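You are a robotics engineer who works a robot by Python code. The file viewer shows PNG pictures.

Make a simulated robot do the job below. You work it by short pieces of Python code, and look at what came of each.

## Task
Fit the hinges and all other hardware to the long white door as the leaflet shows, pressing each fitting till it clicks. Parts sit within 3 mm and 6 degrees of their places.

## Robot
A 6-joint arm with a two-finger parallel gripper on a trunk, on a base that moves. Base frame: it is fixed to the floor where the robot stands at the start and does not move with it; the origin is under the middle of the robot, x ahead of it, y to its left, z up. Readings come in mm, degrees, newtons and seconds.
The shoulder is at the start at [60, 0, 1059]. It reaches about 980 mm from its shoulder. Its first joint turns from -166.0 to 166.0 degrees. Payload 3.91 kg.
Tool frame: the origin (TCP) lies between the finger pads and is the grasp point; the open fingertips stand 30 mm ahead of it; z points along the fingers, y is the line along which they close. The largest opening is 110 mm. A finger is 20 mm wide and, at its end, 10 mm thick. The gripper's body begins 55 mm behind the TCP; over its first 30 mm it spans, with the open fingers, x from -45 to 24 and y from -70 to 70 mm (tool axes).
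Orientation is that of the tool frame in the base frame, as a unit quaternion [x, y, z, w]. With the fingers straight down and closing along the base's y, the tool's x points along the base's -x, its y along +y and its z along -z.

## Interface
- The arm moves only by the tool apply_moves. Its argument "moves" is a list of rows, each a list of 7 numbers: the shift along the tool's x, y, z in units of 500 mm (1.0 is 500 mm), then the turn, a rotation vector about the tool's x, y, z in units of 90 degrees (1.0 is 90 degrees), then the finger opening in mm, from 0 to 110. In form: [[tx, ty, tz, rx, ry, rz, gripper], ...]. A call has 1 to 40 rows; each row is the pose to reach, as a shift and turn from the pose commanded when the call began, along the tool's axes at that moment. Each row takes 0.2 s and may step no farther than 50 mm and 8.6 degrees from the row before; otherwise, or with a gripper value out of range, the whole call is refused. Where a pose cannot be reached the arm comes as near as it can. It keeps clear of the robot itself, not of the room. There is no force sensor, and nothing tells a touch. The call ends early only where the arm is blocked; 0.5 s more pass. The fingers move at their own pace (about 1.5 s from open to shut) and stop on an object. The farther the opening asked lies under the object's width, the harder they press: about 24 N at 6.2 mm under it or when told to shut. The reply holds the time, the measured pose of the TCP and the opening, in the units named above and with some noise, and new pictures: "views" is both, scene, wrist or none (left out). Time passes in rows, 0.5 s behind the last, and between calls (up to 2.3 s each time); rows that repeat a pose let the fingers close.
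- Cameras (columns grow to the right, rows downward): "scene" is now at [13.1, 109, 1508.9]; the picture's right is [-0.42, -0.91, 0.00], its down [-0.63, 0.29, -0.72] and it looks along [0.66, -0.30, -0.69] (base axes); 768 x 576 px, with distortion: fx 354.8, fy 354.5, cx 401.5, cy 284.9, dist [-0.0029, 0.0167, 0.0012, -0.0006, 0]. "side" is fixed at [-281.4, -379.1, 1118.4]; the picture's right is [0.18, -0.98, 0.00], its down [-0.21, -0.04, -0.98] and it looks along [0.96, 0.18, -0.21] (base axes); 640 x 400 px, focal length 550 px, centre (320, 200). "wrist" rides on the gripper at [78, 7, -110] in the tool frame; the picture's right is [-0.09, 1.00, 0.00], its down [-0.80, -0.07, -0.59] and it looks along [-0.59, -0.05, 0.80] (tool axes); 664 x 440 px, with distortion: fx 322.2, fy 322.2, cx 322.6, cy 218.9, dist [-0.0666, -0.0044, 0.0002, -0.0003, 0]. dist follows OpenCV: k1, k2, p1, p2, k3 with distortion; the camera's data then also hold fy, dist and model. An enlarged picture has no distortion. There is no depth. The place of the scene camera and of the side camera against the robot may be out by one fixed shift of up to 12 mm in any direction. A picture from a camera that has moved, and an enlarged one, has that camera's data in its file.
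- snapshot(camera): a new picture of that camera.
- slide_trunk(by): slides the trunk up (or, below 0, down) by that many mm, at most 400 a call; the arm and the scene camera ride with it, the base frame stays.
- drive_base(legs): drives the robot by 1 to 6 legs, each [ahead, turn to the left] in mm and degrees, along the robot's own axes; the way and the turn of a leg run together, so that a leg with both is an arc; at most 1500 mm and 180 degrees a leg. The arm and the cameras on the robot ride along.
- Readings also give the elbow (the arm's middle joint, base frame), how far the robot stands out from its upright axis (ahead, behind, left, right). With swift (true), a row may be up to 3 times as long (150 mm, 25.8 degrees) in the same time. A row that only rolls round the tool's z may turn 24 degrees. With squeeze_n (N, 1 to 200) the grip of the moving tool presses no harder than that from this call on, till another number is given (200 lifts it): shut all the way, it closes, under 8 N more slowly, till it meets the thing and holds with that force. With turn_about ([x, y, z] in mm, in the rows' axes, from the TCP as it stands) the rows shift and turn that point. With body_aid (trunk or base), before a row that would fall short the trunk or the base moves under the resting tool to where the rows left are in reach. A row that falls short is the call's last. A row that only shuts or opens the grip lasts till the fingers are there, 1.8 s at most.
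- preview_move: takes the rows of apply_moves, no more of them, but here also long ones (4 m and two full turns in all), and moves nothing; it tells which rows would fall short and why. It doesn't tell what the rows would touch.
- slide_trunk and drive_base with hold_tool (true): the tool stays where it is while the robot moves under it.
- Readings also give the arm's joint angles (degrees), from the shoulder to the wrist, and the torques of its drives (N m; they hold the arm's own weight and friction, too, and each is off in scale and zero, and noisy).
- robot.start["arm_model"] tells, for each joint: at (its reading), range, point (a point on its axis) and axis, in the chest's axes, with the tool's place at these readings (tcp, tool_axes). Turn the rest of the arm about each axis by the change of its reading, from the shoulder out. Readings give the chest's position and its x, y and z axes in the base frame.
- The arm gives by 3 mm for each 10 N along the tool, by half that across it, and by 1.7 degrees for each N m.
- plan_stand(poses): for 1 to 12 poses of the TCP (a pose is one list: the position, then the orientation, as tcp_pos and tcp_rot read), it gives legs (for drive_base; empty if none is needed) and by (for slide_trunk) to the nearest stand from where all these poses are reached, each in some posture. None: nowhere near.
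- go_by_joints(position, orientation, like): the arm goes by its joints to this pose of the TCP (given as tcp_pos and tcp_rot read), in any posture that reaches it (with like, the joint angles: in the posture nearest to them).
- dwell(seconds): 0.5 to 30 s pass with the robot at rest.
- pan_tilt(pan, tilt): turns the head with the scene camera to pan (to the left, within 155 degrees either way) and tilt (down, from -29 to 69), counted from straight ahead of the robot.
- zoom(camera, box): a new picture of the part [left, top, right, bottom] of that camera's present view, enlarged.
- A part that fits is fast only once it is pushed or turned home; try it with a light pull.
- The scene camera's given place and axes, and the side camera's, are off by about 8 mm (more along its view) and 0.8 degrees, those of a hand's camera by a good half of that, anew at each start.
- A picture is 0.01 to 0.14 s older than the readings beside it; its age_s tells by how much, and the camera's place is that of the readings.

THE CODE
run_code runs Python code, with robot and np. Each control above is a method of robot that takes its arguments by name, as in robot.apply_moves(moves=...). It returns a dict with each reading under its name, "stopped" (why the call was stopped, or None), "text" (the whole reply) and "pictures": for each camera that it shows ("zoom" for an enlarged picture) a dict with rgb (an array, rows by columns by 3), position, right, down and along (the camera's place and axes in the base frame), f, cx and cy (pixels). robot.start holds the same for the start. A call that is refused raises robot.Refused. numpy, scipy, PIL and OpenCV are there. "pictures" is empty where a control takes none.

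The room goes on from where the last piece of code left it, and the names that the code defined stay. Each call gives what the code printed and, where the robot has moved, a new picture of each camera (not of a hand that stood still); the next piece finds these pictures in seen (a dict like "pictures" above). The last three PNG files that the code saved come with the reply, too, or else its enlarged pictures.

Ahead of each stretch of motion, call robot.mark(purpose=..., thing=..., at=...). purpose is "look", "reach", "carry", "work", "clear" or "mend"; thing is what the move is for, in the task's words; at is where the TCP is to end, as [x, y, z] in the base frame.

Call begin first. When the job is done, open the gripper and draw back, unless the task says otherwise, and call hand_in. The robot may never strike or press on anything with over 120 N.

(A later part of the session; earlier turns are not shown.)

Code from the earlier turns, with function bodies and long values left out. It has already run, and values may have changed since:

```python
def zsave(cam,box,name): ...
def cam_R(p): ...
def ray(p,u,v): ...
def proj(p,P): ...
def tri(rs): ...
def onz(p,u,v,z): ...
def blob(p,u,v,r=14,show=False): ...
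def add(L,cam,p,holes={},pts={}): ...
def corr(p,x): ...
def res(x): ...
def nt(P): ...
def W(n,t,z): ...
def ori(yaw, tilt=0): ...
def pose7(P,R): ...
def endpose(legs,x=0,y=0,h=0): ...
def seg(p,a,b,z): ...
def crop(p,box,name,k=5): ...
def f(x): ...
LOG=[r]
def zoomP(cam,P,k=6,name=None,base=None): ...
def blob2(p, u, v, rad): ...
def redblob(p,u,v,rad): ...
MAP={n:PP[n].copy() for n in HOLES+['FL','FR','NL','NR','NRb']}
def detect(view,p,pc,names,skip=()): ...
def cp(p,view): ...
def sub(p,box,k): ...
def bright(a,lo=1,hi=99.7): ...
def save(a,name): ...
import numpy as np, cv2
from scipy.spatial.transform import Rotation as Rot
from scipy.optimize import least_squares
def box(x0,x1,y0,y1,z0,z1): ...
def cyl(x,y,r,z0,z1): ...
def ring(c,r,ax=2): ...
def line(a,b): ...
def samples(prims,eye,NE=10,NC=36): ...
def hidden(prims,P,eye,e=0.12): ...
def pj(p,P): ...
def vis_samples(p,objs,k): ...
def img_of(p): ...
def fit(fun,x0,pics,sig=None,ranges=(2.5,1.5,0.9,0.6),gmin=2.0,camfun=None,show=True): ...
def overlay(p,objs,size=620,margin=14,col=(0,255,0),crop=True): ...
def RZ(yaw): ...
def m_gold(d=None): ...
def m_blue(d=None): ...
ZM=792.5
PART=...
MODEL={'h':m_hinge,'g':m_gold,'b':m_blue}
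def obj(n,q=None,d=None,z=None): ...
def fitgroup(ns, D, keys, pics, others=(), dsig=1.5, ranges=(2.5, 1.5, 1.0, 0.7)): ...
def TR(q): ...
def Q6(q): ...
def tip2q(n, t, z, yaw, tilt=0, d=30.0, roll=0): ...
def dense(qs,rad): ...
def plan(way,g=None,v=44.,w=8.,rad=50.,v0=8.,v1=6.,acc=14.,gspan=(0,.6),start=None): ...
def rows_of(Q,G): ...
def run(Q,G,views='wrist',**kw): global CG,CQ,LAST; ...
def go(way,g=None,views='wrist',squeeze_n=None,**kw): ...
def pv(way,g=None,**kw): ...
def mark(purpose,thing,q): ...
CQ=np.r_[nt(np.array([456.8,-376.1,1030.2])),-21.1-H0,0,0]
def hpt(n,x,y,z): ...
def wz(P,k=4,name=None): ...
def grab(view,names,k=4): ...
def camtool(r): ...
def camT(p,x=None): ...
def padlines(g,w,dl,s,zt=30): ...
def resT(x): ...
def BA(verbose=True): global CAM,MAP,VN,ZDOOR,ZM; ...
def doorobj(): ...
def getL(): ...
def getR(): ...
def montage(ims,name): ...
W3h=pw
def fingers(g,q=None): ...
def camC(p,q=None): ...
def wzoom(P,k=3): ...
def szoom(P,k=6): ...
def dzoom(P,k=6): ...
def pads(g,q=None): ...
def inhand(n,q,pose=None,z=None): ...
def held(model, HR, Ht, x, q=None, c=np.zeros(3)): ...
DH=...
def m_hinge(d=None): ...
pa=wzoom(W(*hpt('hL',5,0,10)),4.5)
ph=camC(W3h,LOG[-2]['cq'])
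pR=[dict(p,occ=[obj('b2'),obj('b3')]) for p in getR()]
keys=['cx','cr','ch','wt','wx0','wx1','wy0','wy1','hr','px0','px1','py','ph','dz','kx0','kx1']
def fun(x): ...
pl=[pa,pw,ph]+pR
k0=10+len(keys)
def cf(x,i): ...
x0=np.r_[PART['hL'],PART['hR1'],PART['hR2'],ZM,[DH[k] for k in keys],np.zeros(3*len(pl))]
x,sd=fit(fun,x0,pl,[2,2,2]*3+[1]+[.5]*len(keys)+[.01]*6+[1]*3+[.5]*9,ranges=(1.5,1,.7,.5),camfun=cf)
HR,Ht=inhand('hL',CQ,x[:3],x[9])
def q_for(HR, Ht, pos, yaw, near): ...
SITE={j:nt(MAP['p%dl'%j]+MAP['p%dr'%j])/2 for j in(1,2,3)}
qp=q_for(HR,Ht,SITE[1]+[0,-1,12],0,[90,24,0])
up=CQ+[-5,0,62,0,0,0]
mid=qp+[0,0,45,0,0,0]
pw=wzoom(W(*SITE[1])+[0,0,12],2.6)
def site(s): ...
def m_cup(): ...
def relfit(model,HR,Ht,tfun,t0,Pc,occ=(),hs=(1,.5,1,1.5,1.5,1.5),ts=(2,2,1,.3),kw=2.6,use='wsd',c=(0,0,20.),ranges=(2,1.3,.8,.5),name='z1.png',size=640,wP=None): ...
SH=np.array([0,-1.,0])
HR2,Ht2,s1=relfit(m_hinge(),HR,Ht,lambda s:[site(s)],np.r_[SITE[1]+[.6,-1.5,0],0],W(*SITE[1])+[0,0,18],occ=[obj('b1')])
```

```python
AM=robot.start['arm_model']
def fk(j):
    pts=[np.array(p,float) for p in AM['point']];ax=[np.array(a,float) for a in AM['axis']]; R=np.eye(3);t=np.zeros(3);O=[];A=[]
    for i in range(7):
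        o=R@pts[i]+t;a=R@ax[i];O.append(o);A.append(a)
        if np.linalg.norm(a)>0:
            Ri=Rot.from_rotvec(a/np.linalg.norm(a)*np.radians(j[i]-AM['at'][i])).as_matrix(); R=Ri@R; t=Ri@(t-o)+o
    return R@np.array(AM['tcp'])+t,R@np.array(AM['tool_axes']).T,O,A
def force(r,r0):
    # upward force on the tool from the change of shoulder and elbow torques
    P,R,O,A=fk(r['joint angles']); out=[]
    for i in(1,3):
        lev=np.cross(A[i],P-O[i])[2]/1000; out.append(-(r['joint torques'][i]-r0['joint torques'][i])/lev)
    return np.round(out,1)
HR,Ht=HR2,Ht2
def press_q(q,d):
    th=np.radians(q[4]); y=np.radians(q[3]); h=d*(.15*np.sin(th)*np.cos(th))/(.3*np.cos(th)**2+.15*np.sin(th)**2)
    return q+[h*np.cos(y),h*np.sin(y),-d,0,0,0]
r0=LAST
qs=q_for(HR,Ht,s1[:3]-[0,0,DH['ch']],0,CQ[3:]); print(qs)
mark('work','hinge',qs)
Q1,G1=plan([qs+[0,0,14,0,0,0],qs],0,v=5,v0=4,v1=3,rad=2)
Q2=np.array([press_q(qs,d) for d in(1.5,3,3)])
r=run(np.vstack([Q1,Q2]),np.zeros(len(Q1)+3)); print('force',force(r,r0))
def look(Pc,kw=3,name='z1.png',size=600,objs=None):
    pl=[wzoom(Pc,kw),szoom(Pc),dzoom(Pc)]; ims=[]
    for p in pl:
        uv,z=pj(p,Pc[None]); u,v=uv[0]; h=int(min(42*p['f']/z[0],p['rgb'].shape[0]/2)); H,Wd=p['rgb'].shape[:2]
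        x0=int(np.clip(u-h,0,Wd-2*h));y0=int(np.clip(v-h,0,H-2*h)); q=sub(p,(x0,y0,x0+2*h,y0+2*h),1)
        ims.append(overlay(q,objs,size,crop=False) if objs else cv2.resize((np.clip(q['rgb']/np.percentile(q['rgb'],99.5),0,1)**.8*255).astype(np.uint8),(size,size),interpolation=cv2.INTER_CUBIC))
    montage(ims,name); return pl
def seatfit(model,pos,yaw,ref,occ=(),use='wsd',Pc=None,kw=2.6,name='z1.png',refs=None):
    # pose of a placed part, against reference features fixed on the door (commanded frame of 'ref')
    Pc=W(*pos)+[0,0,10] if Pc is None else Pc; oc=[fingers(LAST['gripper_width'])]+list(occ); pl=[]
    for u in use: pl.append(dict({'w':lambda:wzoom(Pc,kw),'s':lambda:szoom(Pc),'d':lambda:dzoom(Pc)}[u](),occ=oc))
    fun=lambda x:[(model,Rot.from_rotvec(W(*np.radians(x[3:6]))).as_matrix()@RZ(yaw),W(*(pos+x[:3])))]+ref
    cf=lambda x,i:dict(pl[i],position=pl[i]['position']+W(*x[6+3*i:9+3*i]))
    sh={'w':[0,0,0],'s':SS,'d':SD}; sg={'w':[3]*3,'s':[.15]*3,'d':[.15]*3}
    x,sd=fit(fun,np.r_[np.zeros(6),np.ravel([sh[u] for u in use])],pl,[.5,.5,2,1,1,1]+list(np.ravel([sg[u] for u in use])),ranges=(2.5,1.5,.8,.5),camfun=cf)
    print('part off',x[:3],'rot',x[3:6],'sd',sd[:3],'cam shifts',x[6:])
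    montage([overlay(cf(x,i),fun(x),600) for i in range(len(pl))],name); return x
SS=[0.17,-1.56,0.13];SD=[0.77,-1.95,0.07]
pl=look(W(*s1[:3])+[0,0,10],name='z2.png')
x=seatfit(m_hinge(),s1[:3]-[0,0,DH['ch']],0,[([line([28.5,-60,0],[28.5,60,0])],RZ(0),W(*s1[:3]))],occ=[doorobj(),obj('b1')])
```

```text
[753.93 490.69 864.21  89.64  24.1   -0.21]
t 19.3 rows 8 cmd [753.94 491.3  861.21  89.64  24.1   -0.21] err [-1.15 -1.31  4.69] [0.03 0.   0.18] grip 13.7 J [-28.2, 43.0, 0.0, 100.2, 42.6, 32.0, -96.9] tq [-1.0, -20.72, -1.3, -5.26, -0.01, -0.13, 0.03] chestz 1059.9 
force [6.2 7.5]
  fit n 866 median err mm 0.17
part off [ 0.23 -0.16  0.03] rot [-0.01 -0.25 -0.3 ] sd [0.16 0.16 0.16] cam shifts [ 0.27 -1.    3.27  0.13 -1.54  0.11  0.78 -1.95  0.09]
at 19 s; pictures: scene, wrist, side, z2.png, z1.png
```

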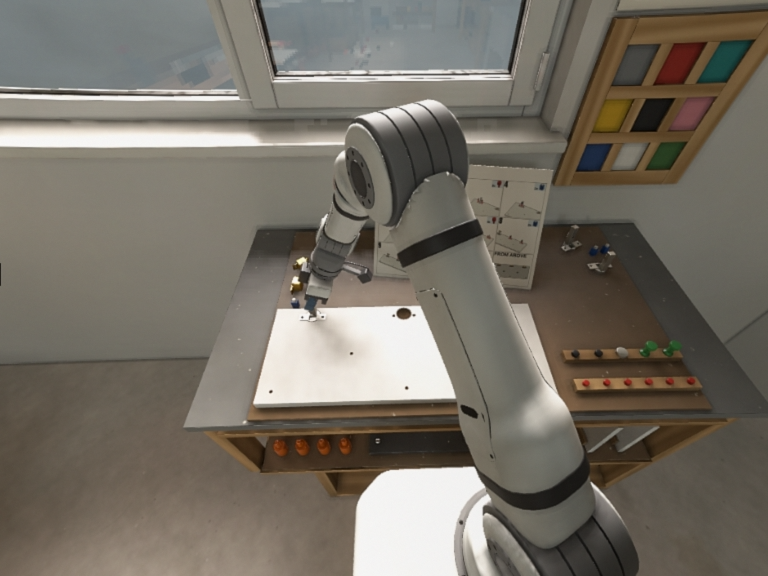

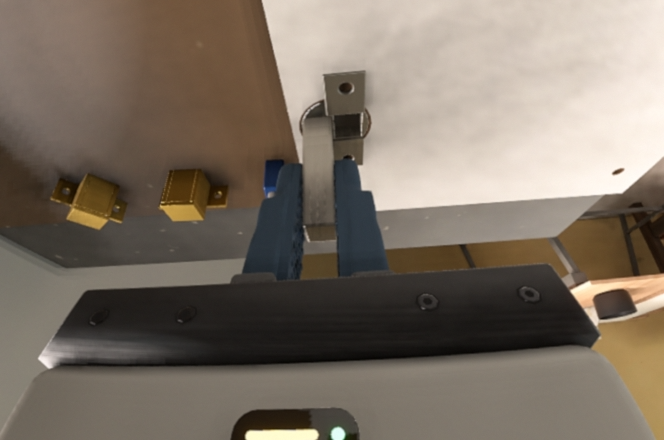

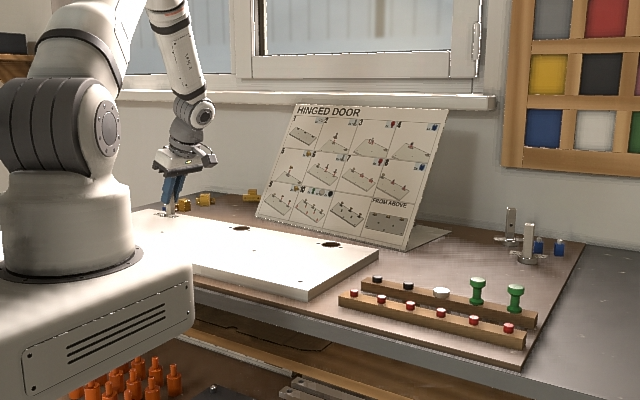

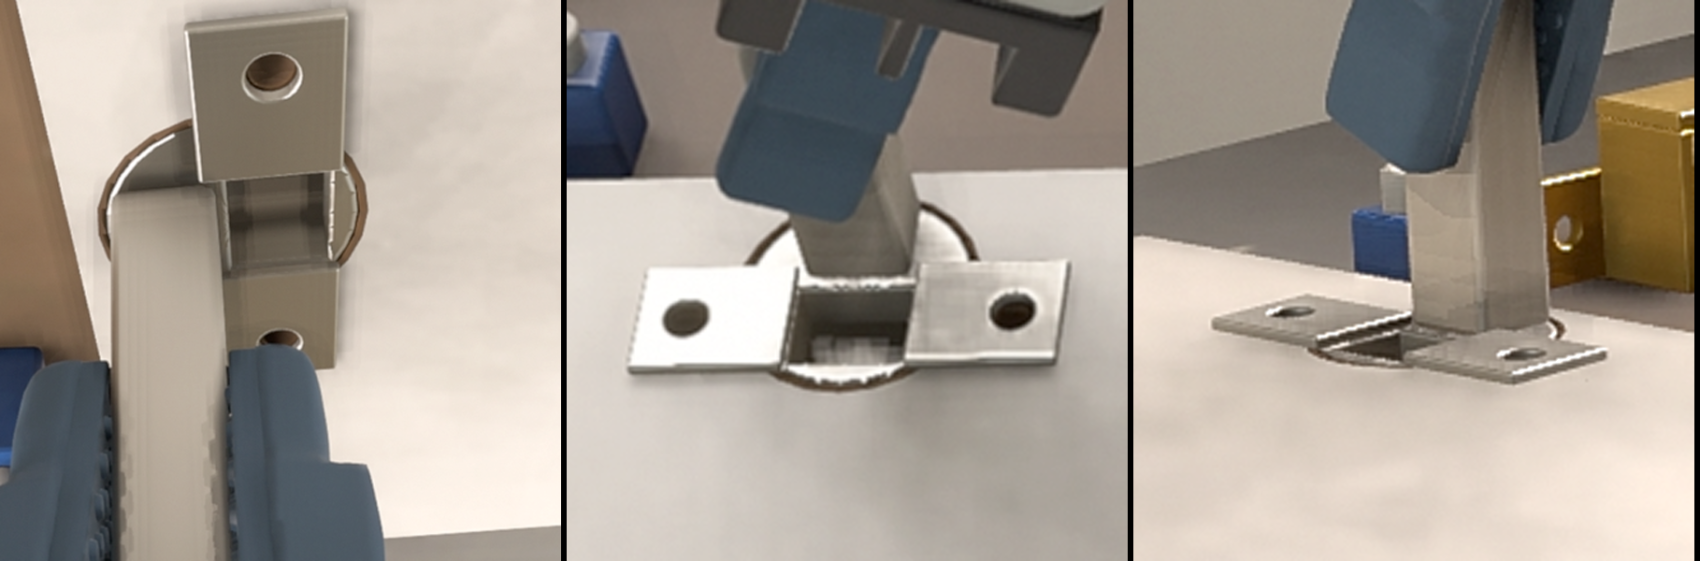

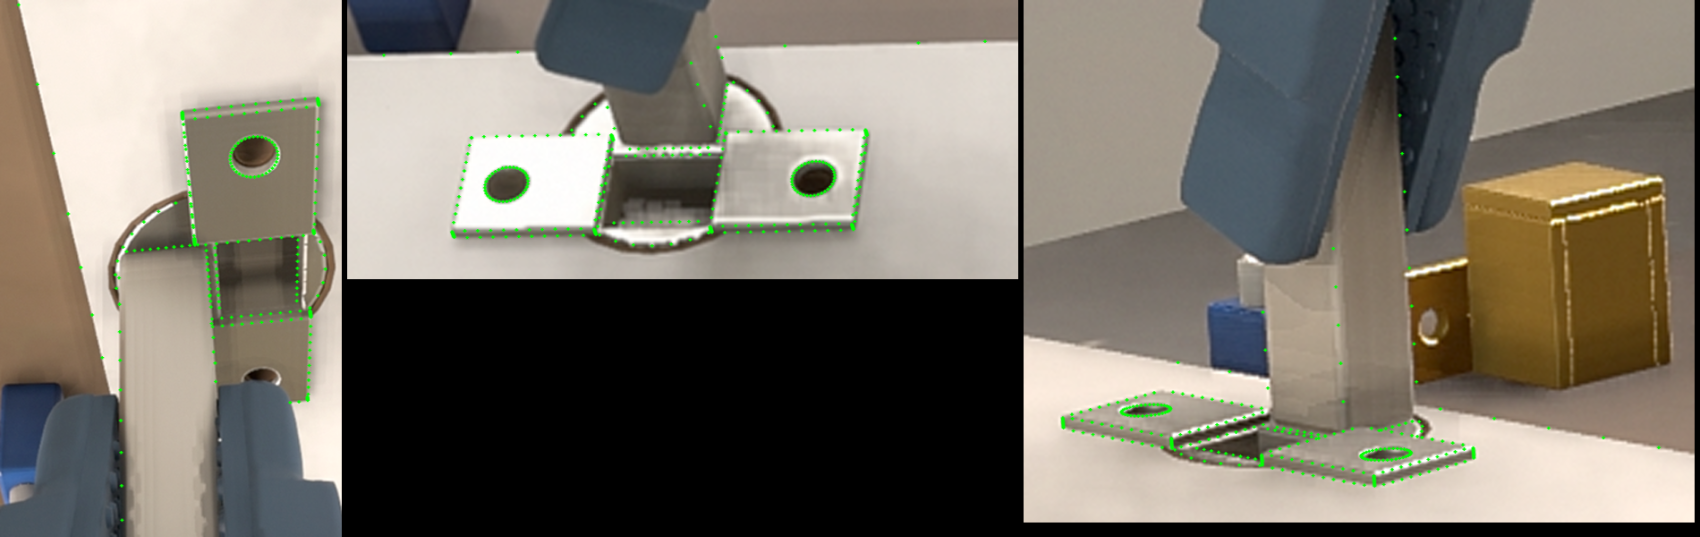

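```python
Q=np.array([press_q(qs,d) for d in(5.5,7.5,7.5,4,0.5,-1.7,-1.7)])
r=run(Q,np.zeros(len(Q))); print('force',force(r,r0))
x=seatfit(m_hinge(),s1[:3]-[0,0,DH['ch']],0,[([line([28.5,-60,0],[28.5,60,0])],RZ(0),W(*s1[:3]))],occ=[doorobj(),obj('b1')])
```

```text
t 21.0 rows 7 cmd [753.93 490.34 865.91  89.64  24.1   -0.21] err [-1.45  1.24  1.19] [ 0.07 -0.14  0.05] grip 13.7 J [-28.2, 42.6, 0.0, 100.4, 42.6, 32.1, -96.9] tq [0.12, -25.05, -0.73, -6.38, 0.31, 0.33, 0.04] chestz 1059.2 
force [-1.1  3.7]
  fit n 885 median err mm 0.18
part off [ 0.08 -0.1   1.03] rot [ 0.03  0.05 -0.27] sd [0.15 0.16 0.16] cam shifts [ 0.38  0.07 -0.48  0.17 -1.59  0.14  0.73 -1.91  0.07]
at 21 s; pictures: scene, wrist, side, z1.png
```

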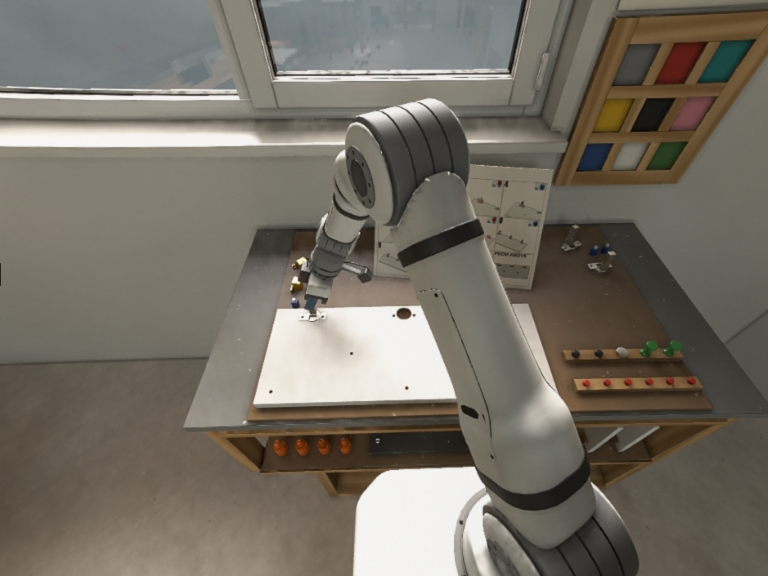

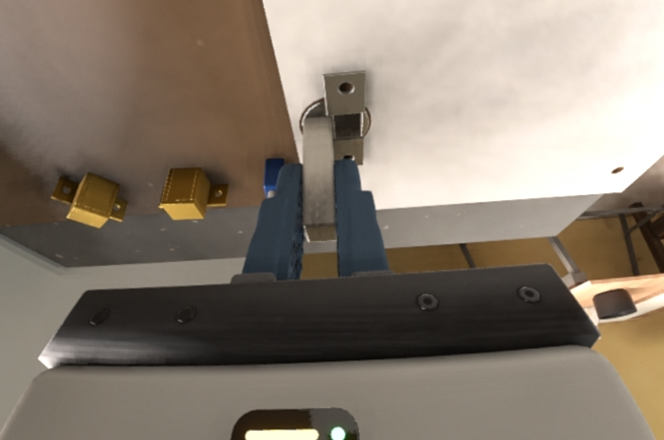

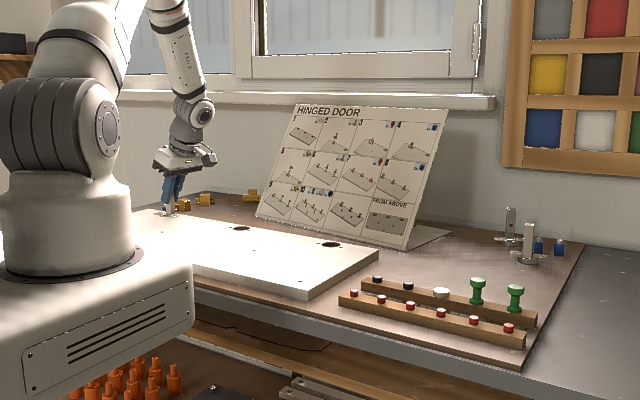

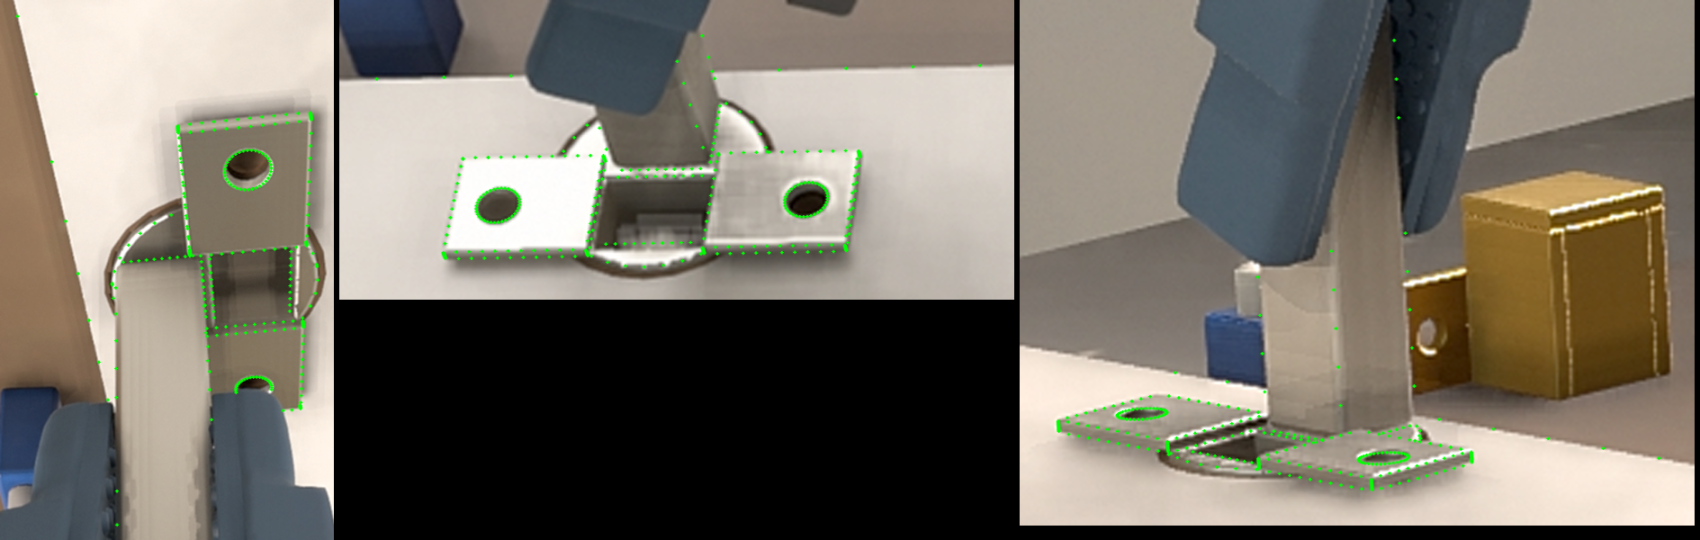

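```python
Q=np.array([press_q(qs,d) for d in(-3.2,)])
r=run(Q,np.zeros(len(Q))); print('force',force(r,r0))
x=seatfit(m_hinge(),s1[:3]-[0,0,DH['ch']-1.5],0,[([line([28.5,-60,0],[28.5,60,0])],RZ(0),W(*s1[:3]))],occ=[doorobj(),obj('b1')])
```

```text
t 21.5 rows 1 cmd [753.93 490.04 867.41  89.64  24.1   -0.21] err [-0.84  0.82  1.99] [ 0.06 -0.15  0.14] grip 13.7 J [-28.1, 42.5, 0.0, 100.5, 42.7, 32.2, -97.1] tq [0.95, -23.94, -1.03, -6.5, 0.27, 0.13, -0.05] chestz 1059.2 
force [0.8 3.3]
  fit n 874 median err mm 0.17
part off [ 0.18 -0.38  1.39] rot [ 0.07 -0.44 -0.27] sd [0.15 0.16 0.16] cam shifts [ 0.42 -0.05  0.01  0.16 -1.57  0.13  0.71 -1.9   0.07]
at 21 s; pictures: scene, wrist, side, z1.png
```

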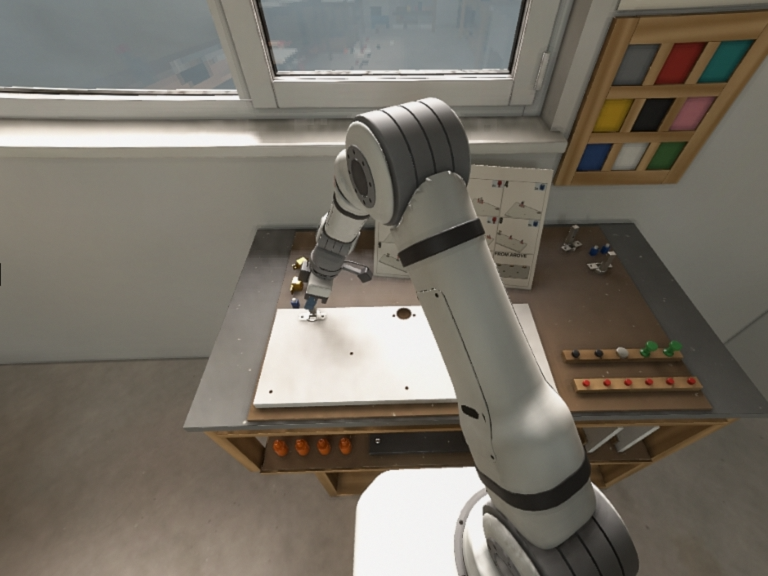

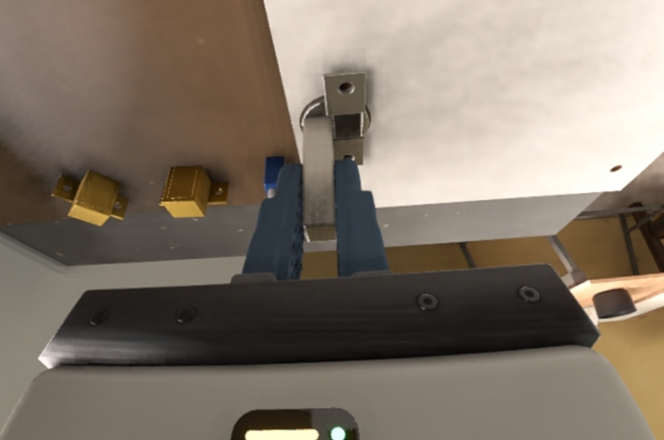

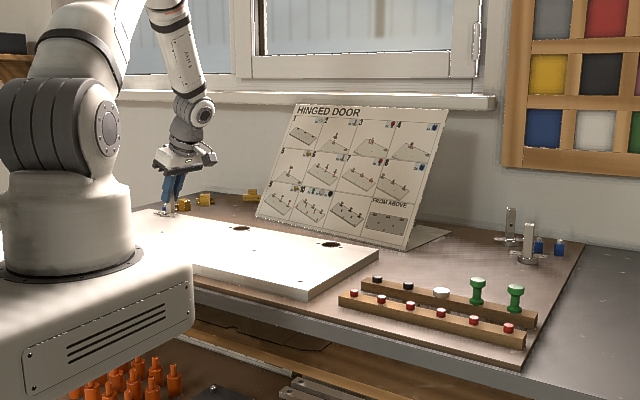

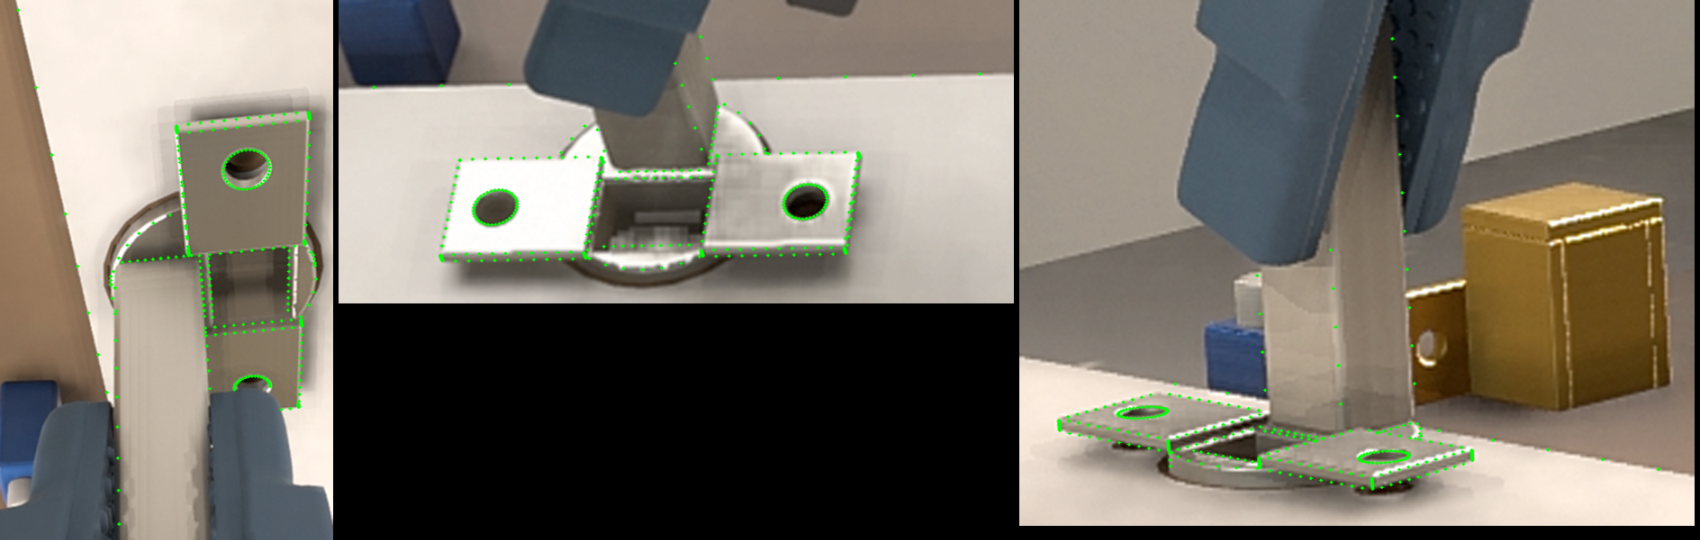

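```python
mark('work','hinge',qs)
ds=[-8,-12,-9,-4,0,4,8,11,12,12]
Q=np.array([press_q(qs,d) if d>0 else qs-[0,0,d,0,0,0] for d in ds])
r=run(Q,np.zeros(len(Q))); print('force',force(r,r0))
def camC2(p,sh): return dict(p,position=p['position']+W(*sh))
CQ0=CQ.copy(); CQ=qs.copy()
x=seatfit(m_hinge(),s1[:3]-[0,0,DH['ch']],0,[([line([28.5,-60,0],[28.5,60,0])],RZ(0),W(*s1[:3]))],occ=[doorobj(),obj('b1')])
plA=look(W(*s1[:3])+[0,0,10],name='z2.png')
CQ=CQ0
```

```text
t 23.5 rows 10 cmd [753.95 493.13 852.21  89.64  24.1   -0.21] err [-0.15 -1.89  9.19] [ 0.32 -0.17  0.04] grip 13.8 J [-28.1, 43.6, 0.0, 100.1, 43.7, 31.9, -98.1] tq [-0.58, -15.3, -0.69, -3.16, -0.16, -0.67, -0.03] chestz 1059.1 
force [15.3 14.9]
  fit n 874 median err mm 0.19
part off [-0.13 -0.1   0.01] rot [-0.11  0.17 -0.26] sd [0.16 0.16 0.16] cam shifts [ 0.09  0.21 -3.22  0.19 -1.58  0.15  0.75 -1.93  0.08]
at 24 s; pictures: scene, wrist, side, z1.png, z2.png
```

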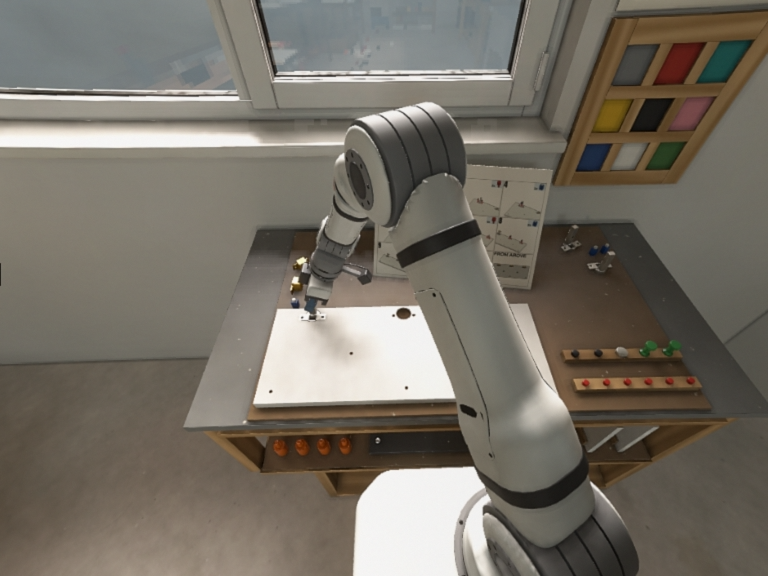

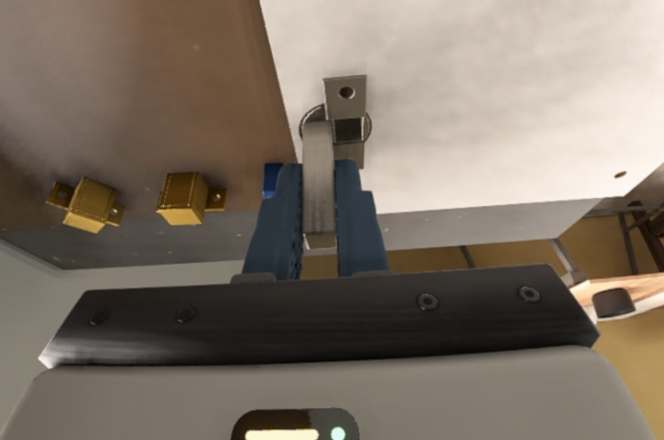

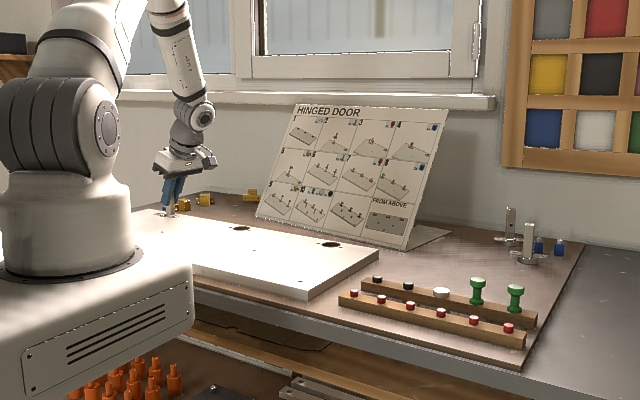

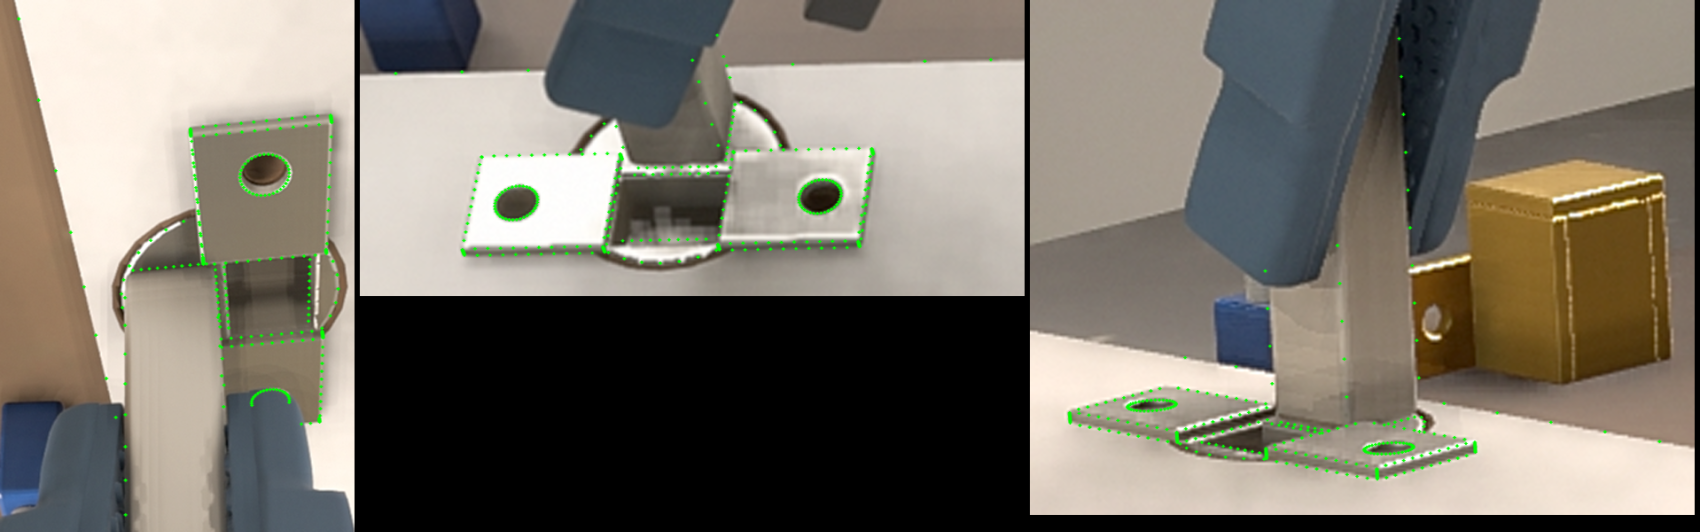

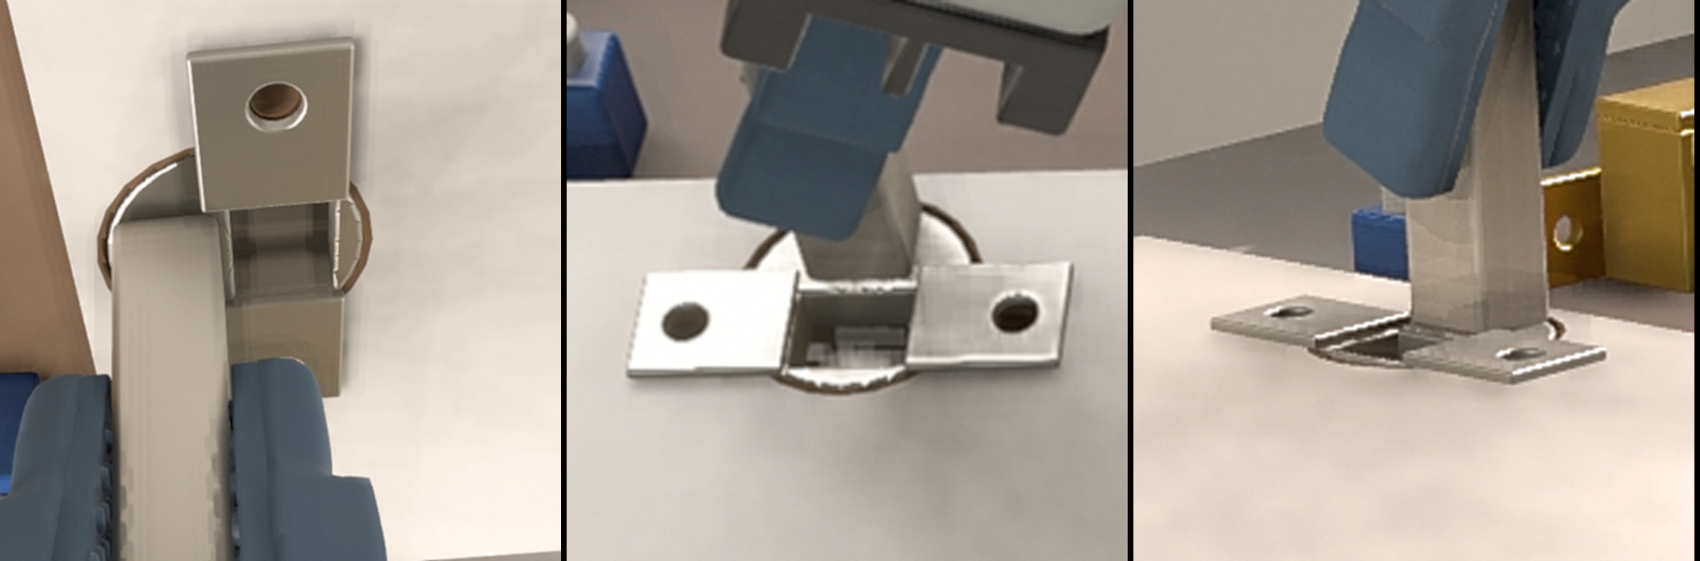

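```python
qs2=qs+[0,0,-3.0,0,0,0]
Q=np.array([press_q(qs2,d) for d in(4,0.5,-2.2,-2.2)])
r=run(Q,np.zeros(len(Q))); print('force',force(r,r0))
x=seatfit(m_hinge(),s1[:3]-[0,0,DH['ch']-.5],0,[([line([28.5,-60,0],[28.5,60,0])],RZ(0),W(*s1[:3]))],occ=[doorobj(),obj('b1')])
```

```text
t 24.6 rows 4 cmd [753.93 490.24 863.41  89.64  24.1   -0.21] err [-0.84  1.15  0.29] [ 0.25 -0.12  0.12] grip 13.7 J [-28.2, 42.9, 0.0, 100.6, 43.5, 31.7, -97.9] tq [1.62, -24.92, -0.81, -6.69, 0.06, 0.22, 0.04] chestz 1059.0 
force [-0.9  2.6]
  fit n 849 median err mm 0.18
part off [ 0.02 -0.23  1.82] rot [-0.01 -0.7  -0.25] sd [0.18 0.17 0.17] cam shifts [ 0.07  0.71 -0.44  0.1  -1.58  0.08  0.74 -1.91  0.09]
at 25 s; pictures: scene, wrist, side, z1.png
```

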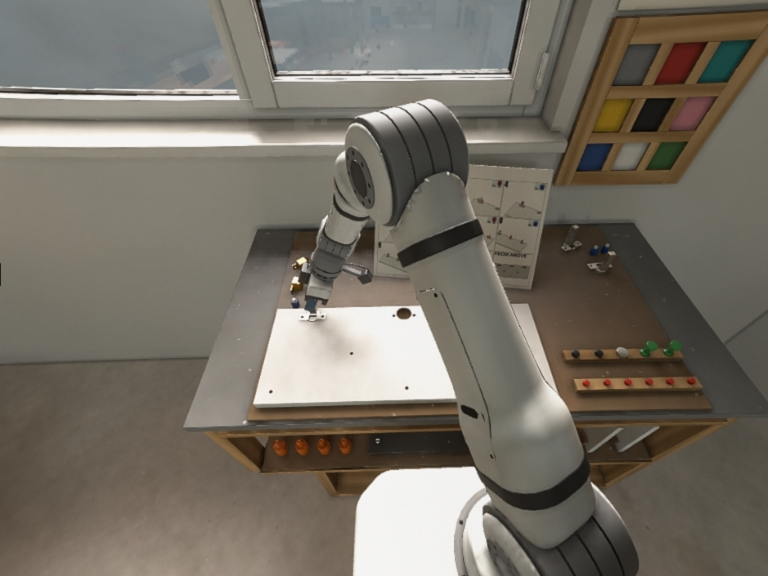

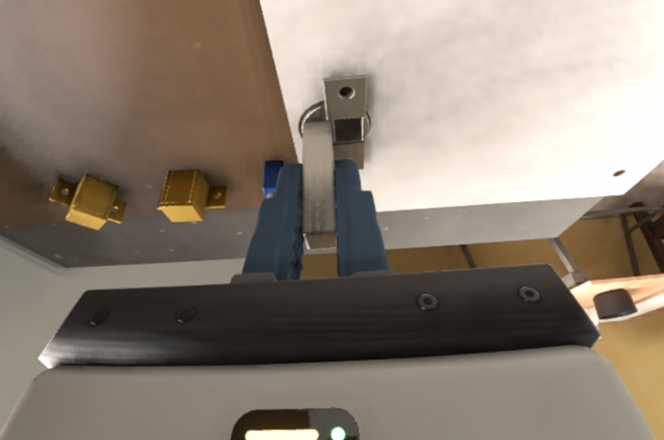

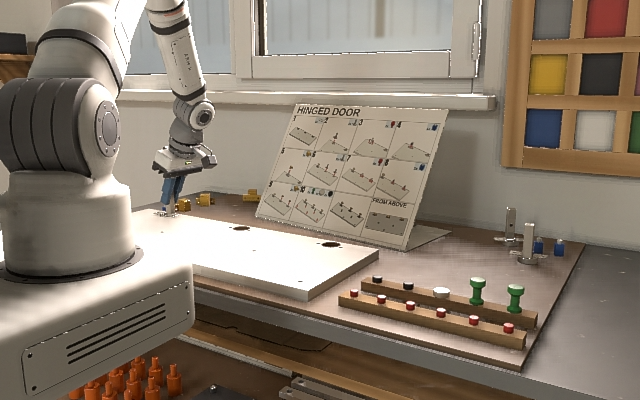

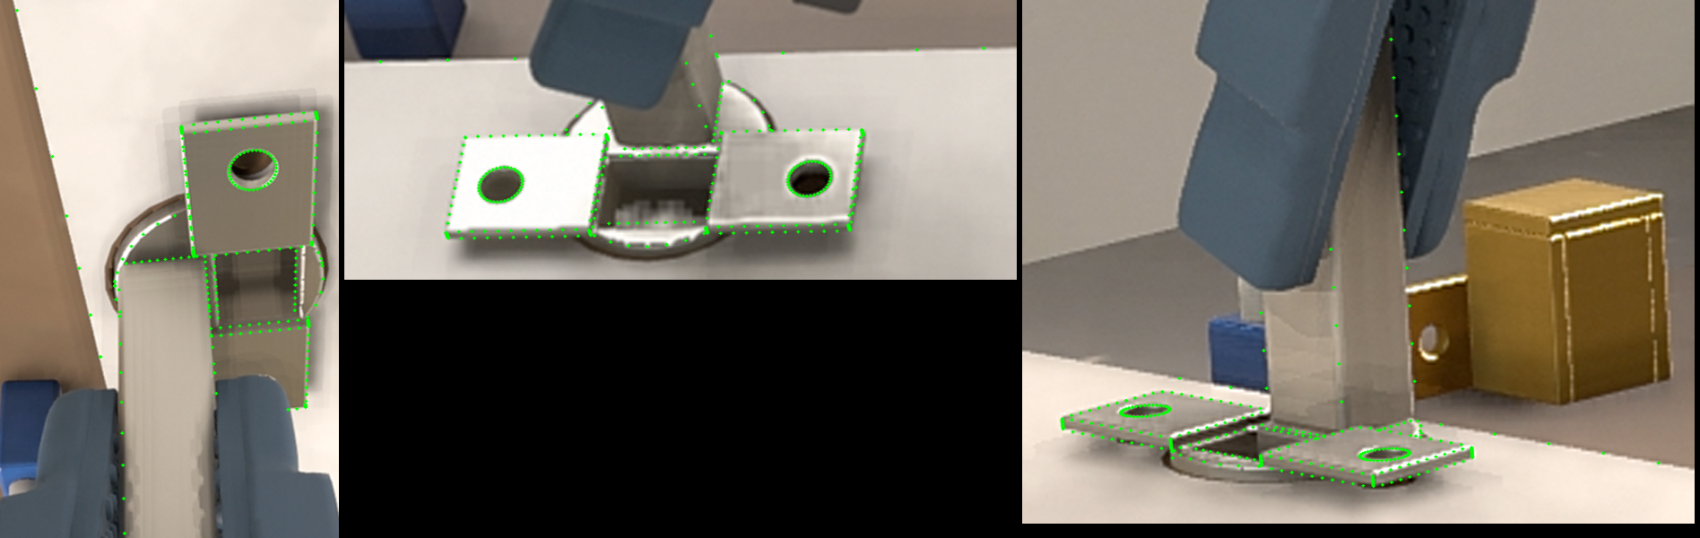

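```python
ztop=s1[2]-DH['ch']+DH['ph']; cpost=np.array([s1[0]+14.9,s1[1]])
qtop=tip2q(*cpost,ztop,90,0)
mark('work','hinge',qtop)
Q=[press_q(qs2,1.5),press_q(qs2,1.5)]; G=[0,24]
Q1,G1=plan([qtop+[0,0,7,0,0,0]],24,start=Q[-1],v=20,v1=4); Q+=list(Q1); G+=[24]*len(Q1)
Q+=[Q[-1]];G+=[0]
for d in(-2,2,7,12,16,18,18): Q.append(qtop-[0,0,d,0,0,0]);G.append(0)
r=run(np.array(Q),np.array(G,float)); print('force',force(r,r0))
CQ0=CQ.copy(); CQ=qtop.copy()
x=seatfit(m_hinge(),s1[:3]-[0,0,DH['ch']],0,[([line([28.5,-60,0],[28.5,60,0])],RZ(0),W(*s1[:3]))],occ=[doorobj(),obj('b1')])
CQ=CQ0
```

```text
t 28.5 rows 14 cmd [753.86 498.19 880.42  90.     0.     0.  ] err [-0.82 -0.37 19.38] [ 0.66 -0.45  0.09] grip 0.3 J [-35.7, 43.3, 0.0, 89.0, 0.4, 47.1, -54.3] tq [-0.24, -3.09, -1.2, 2.55, 0.01, 0.11, -0.03] chestz 1058.1 
force [35.3 33.2]
  fit n 910 median err mm 0.14
part off [-0.34 -0.33 -0.07] rot [ 0.02  1.45 -0.19] sd [0.17 0.17 0.16] cam shifts [ 0.9   0.24  1.57  0.26 -1.56  0.2   0.72 -1.92  0.03]
at 29 s; pictures: scene, wrist, side, z1.png
```

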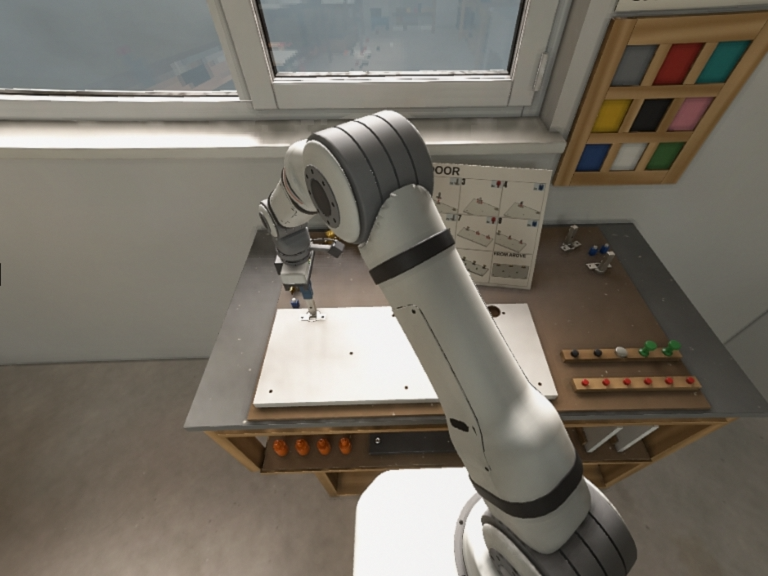

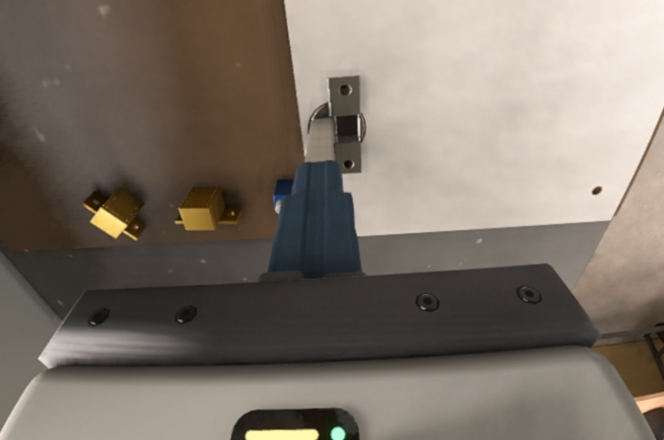

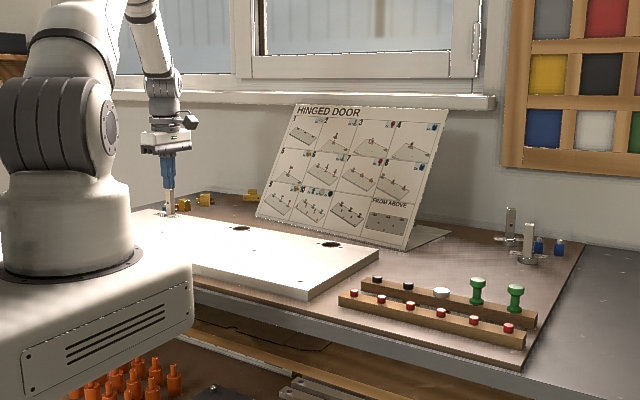

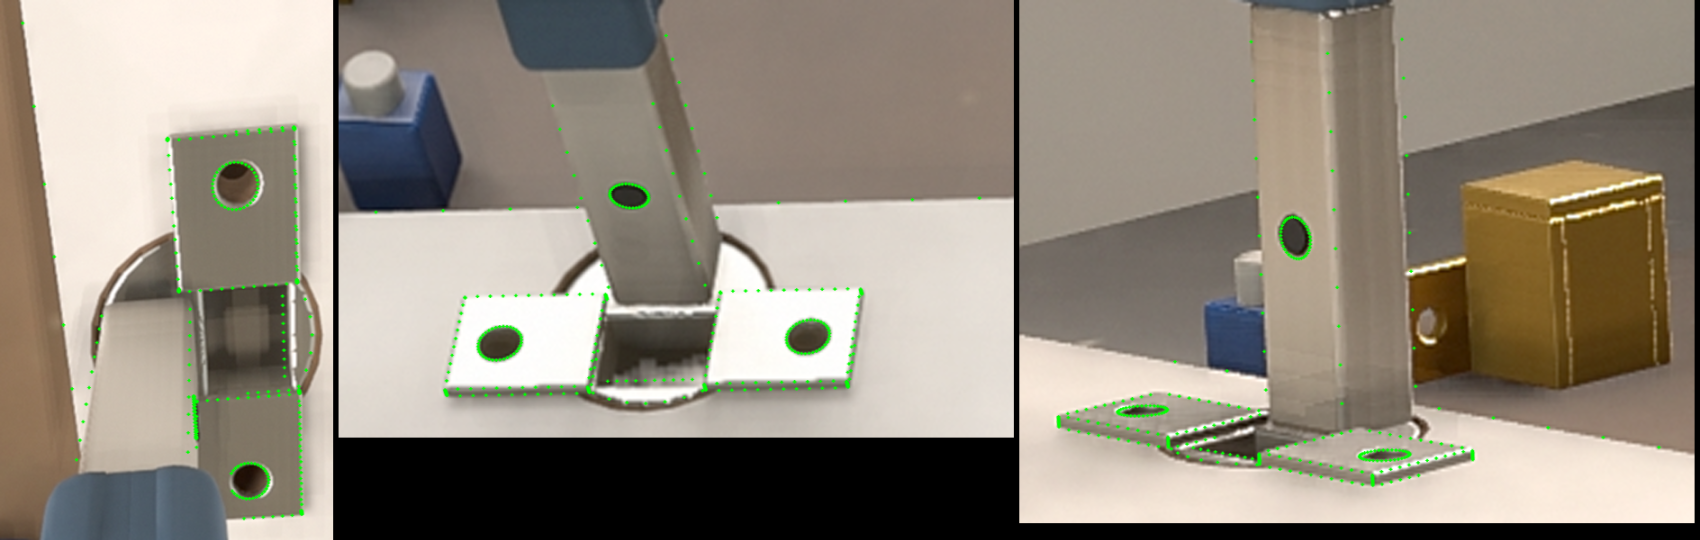

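```python
dz=lambda q,d:q+np.array([0,0,d,0,0,0])
Q=[dz(qtop,-8),dz(qtop,2),dz(qtop,2),dz(qtop,-7),dz(qtop,-14),dz(qtop,-14),dz(qtop,-11.5),dz(qtop,-11.5)]; G=[0,0,24,24,24,0,0,0]
r=run(np.array(Q),np.array(G,float)); print('force',force(r,r0))
x=seatfit(m_hinge(),s1[:3]-[0,0,DH['ch']-1.],0,[([line([28.5,-60,0],[28.5,60,0])],RZ(0),W(*s1[:3]))],occ=[doorobj(),obj('b1')])
```

```text
t 31.6 rows 8 cmd [753.86 498.19 886.92  90.     0.     0.  ] err [-0.46  0.63  0.48] [0.06 0.09 0.09] grip 12.9 J [-35.8, 44.1, 0.0, 89.2, 0.2, 46.6, -54.1] tq [-0.06, -26.17, -0.77, -7.99, 0.04, 0.23, 0.05] chestz 1058.0 
force [-3.  -1.8]
  fit n 997 median err mm 0.16
part off [-0.11 -0.31  0.93] rot [-0.16  0.43 -0.44] sd [0.19 0.17 0.17] cam shifts [-0.   -0.1   0.4   0.16 -1.58  0.13  0.73 -1.9   0.07]
at 32 s; pictures: scene, wrist, side, z1.png
```

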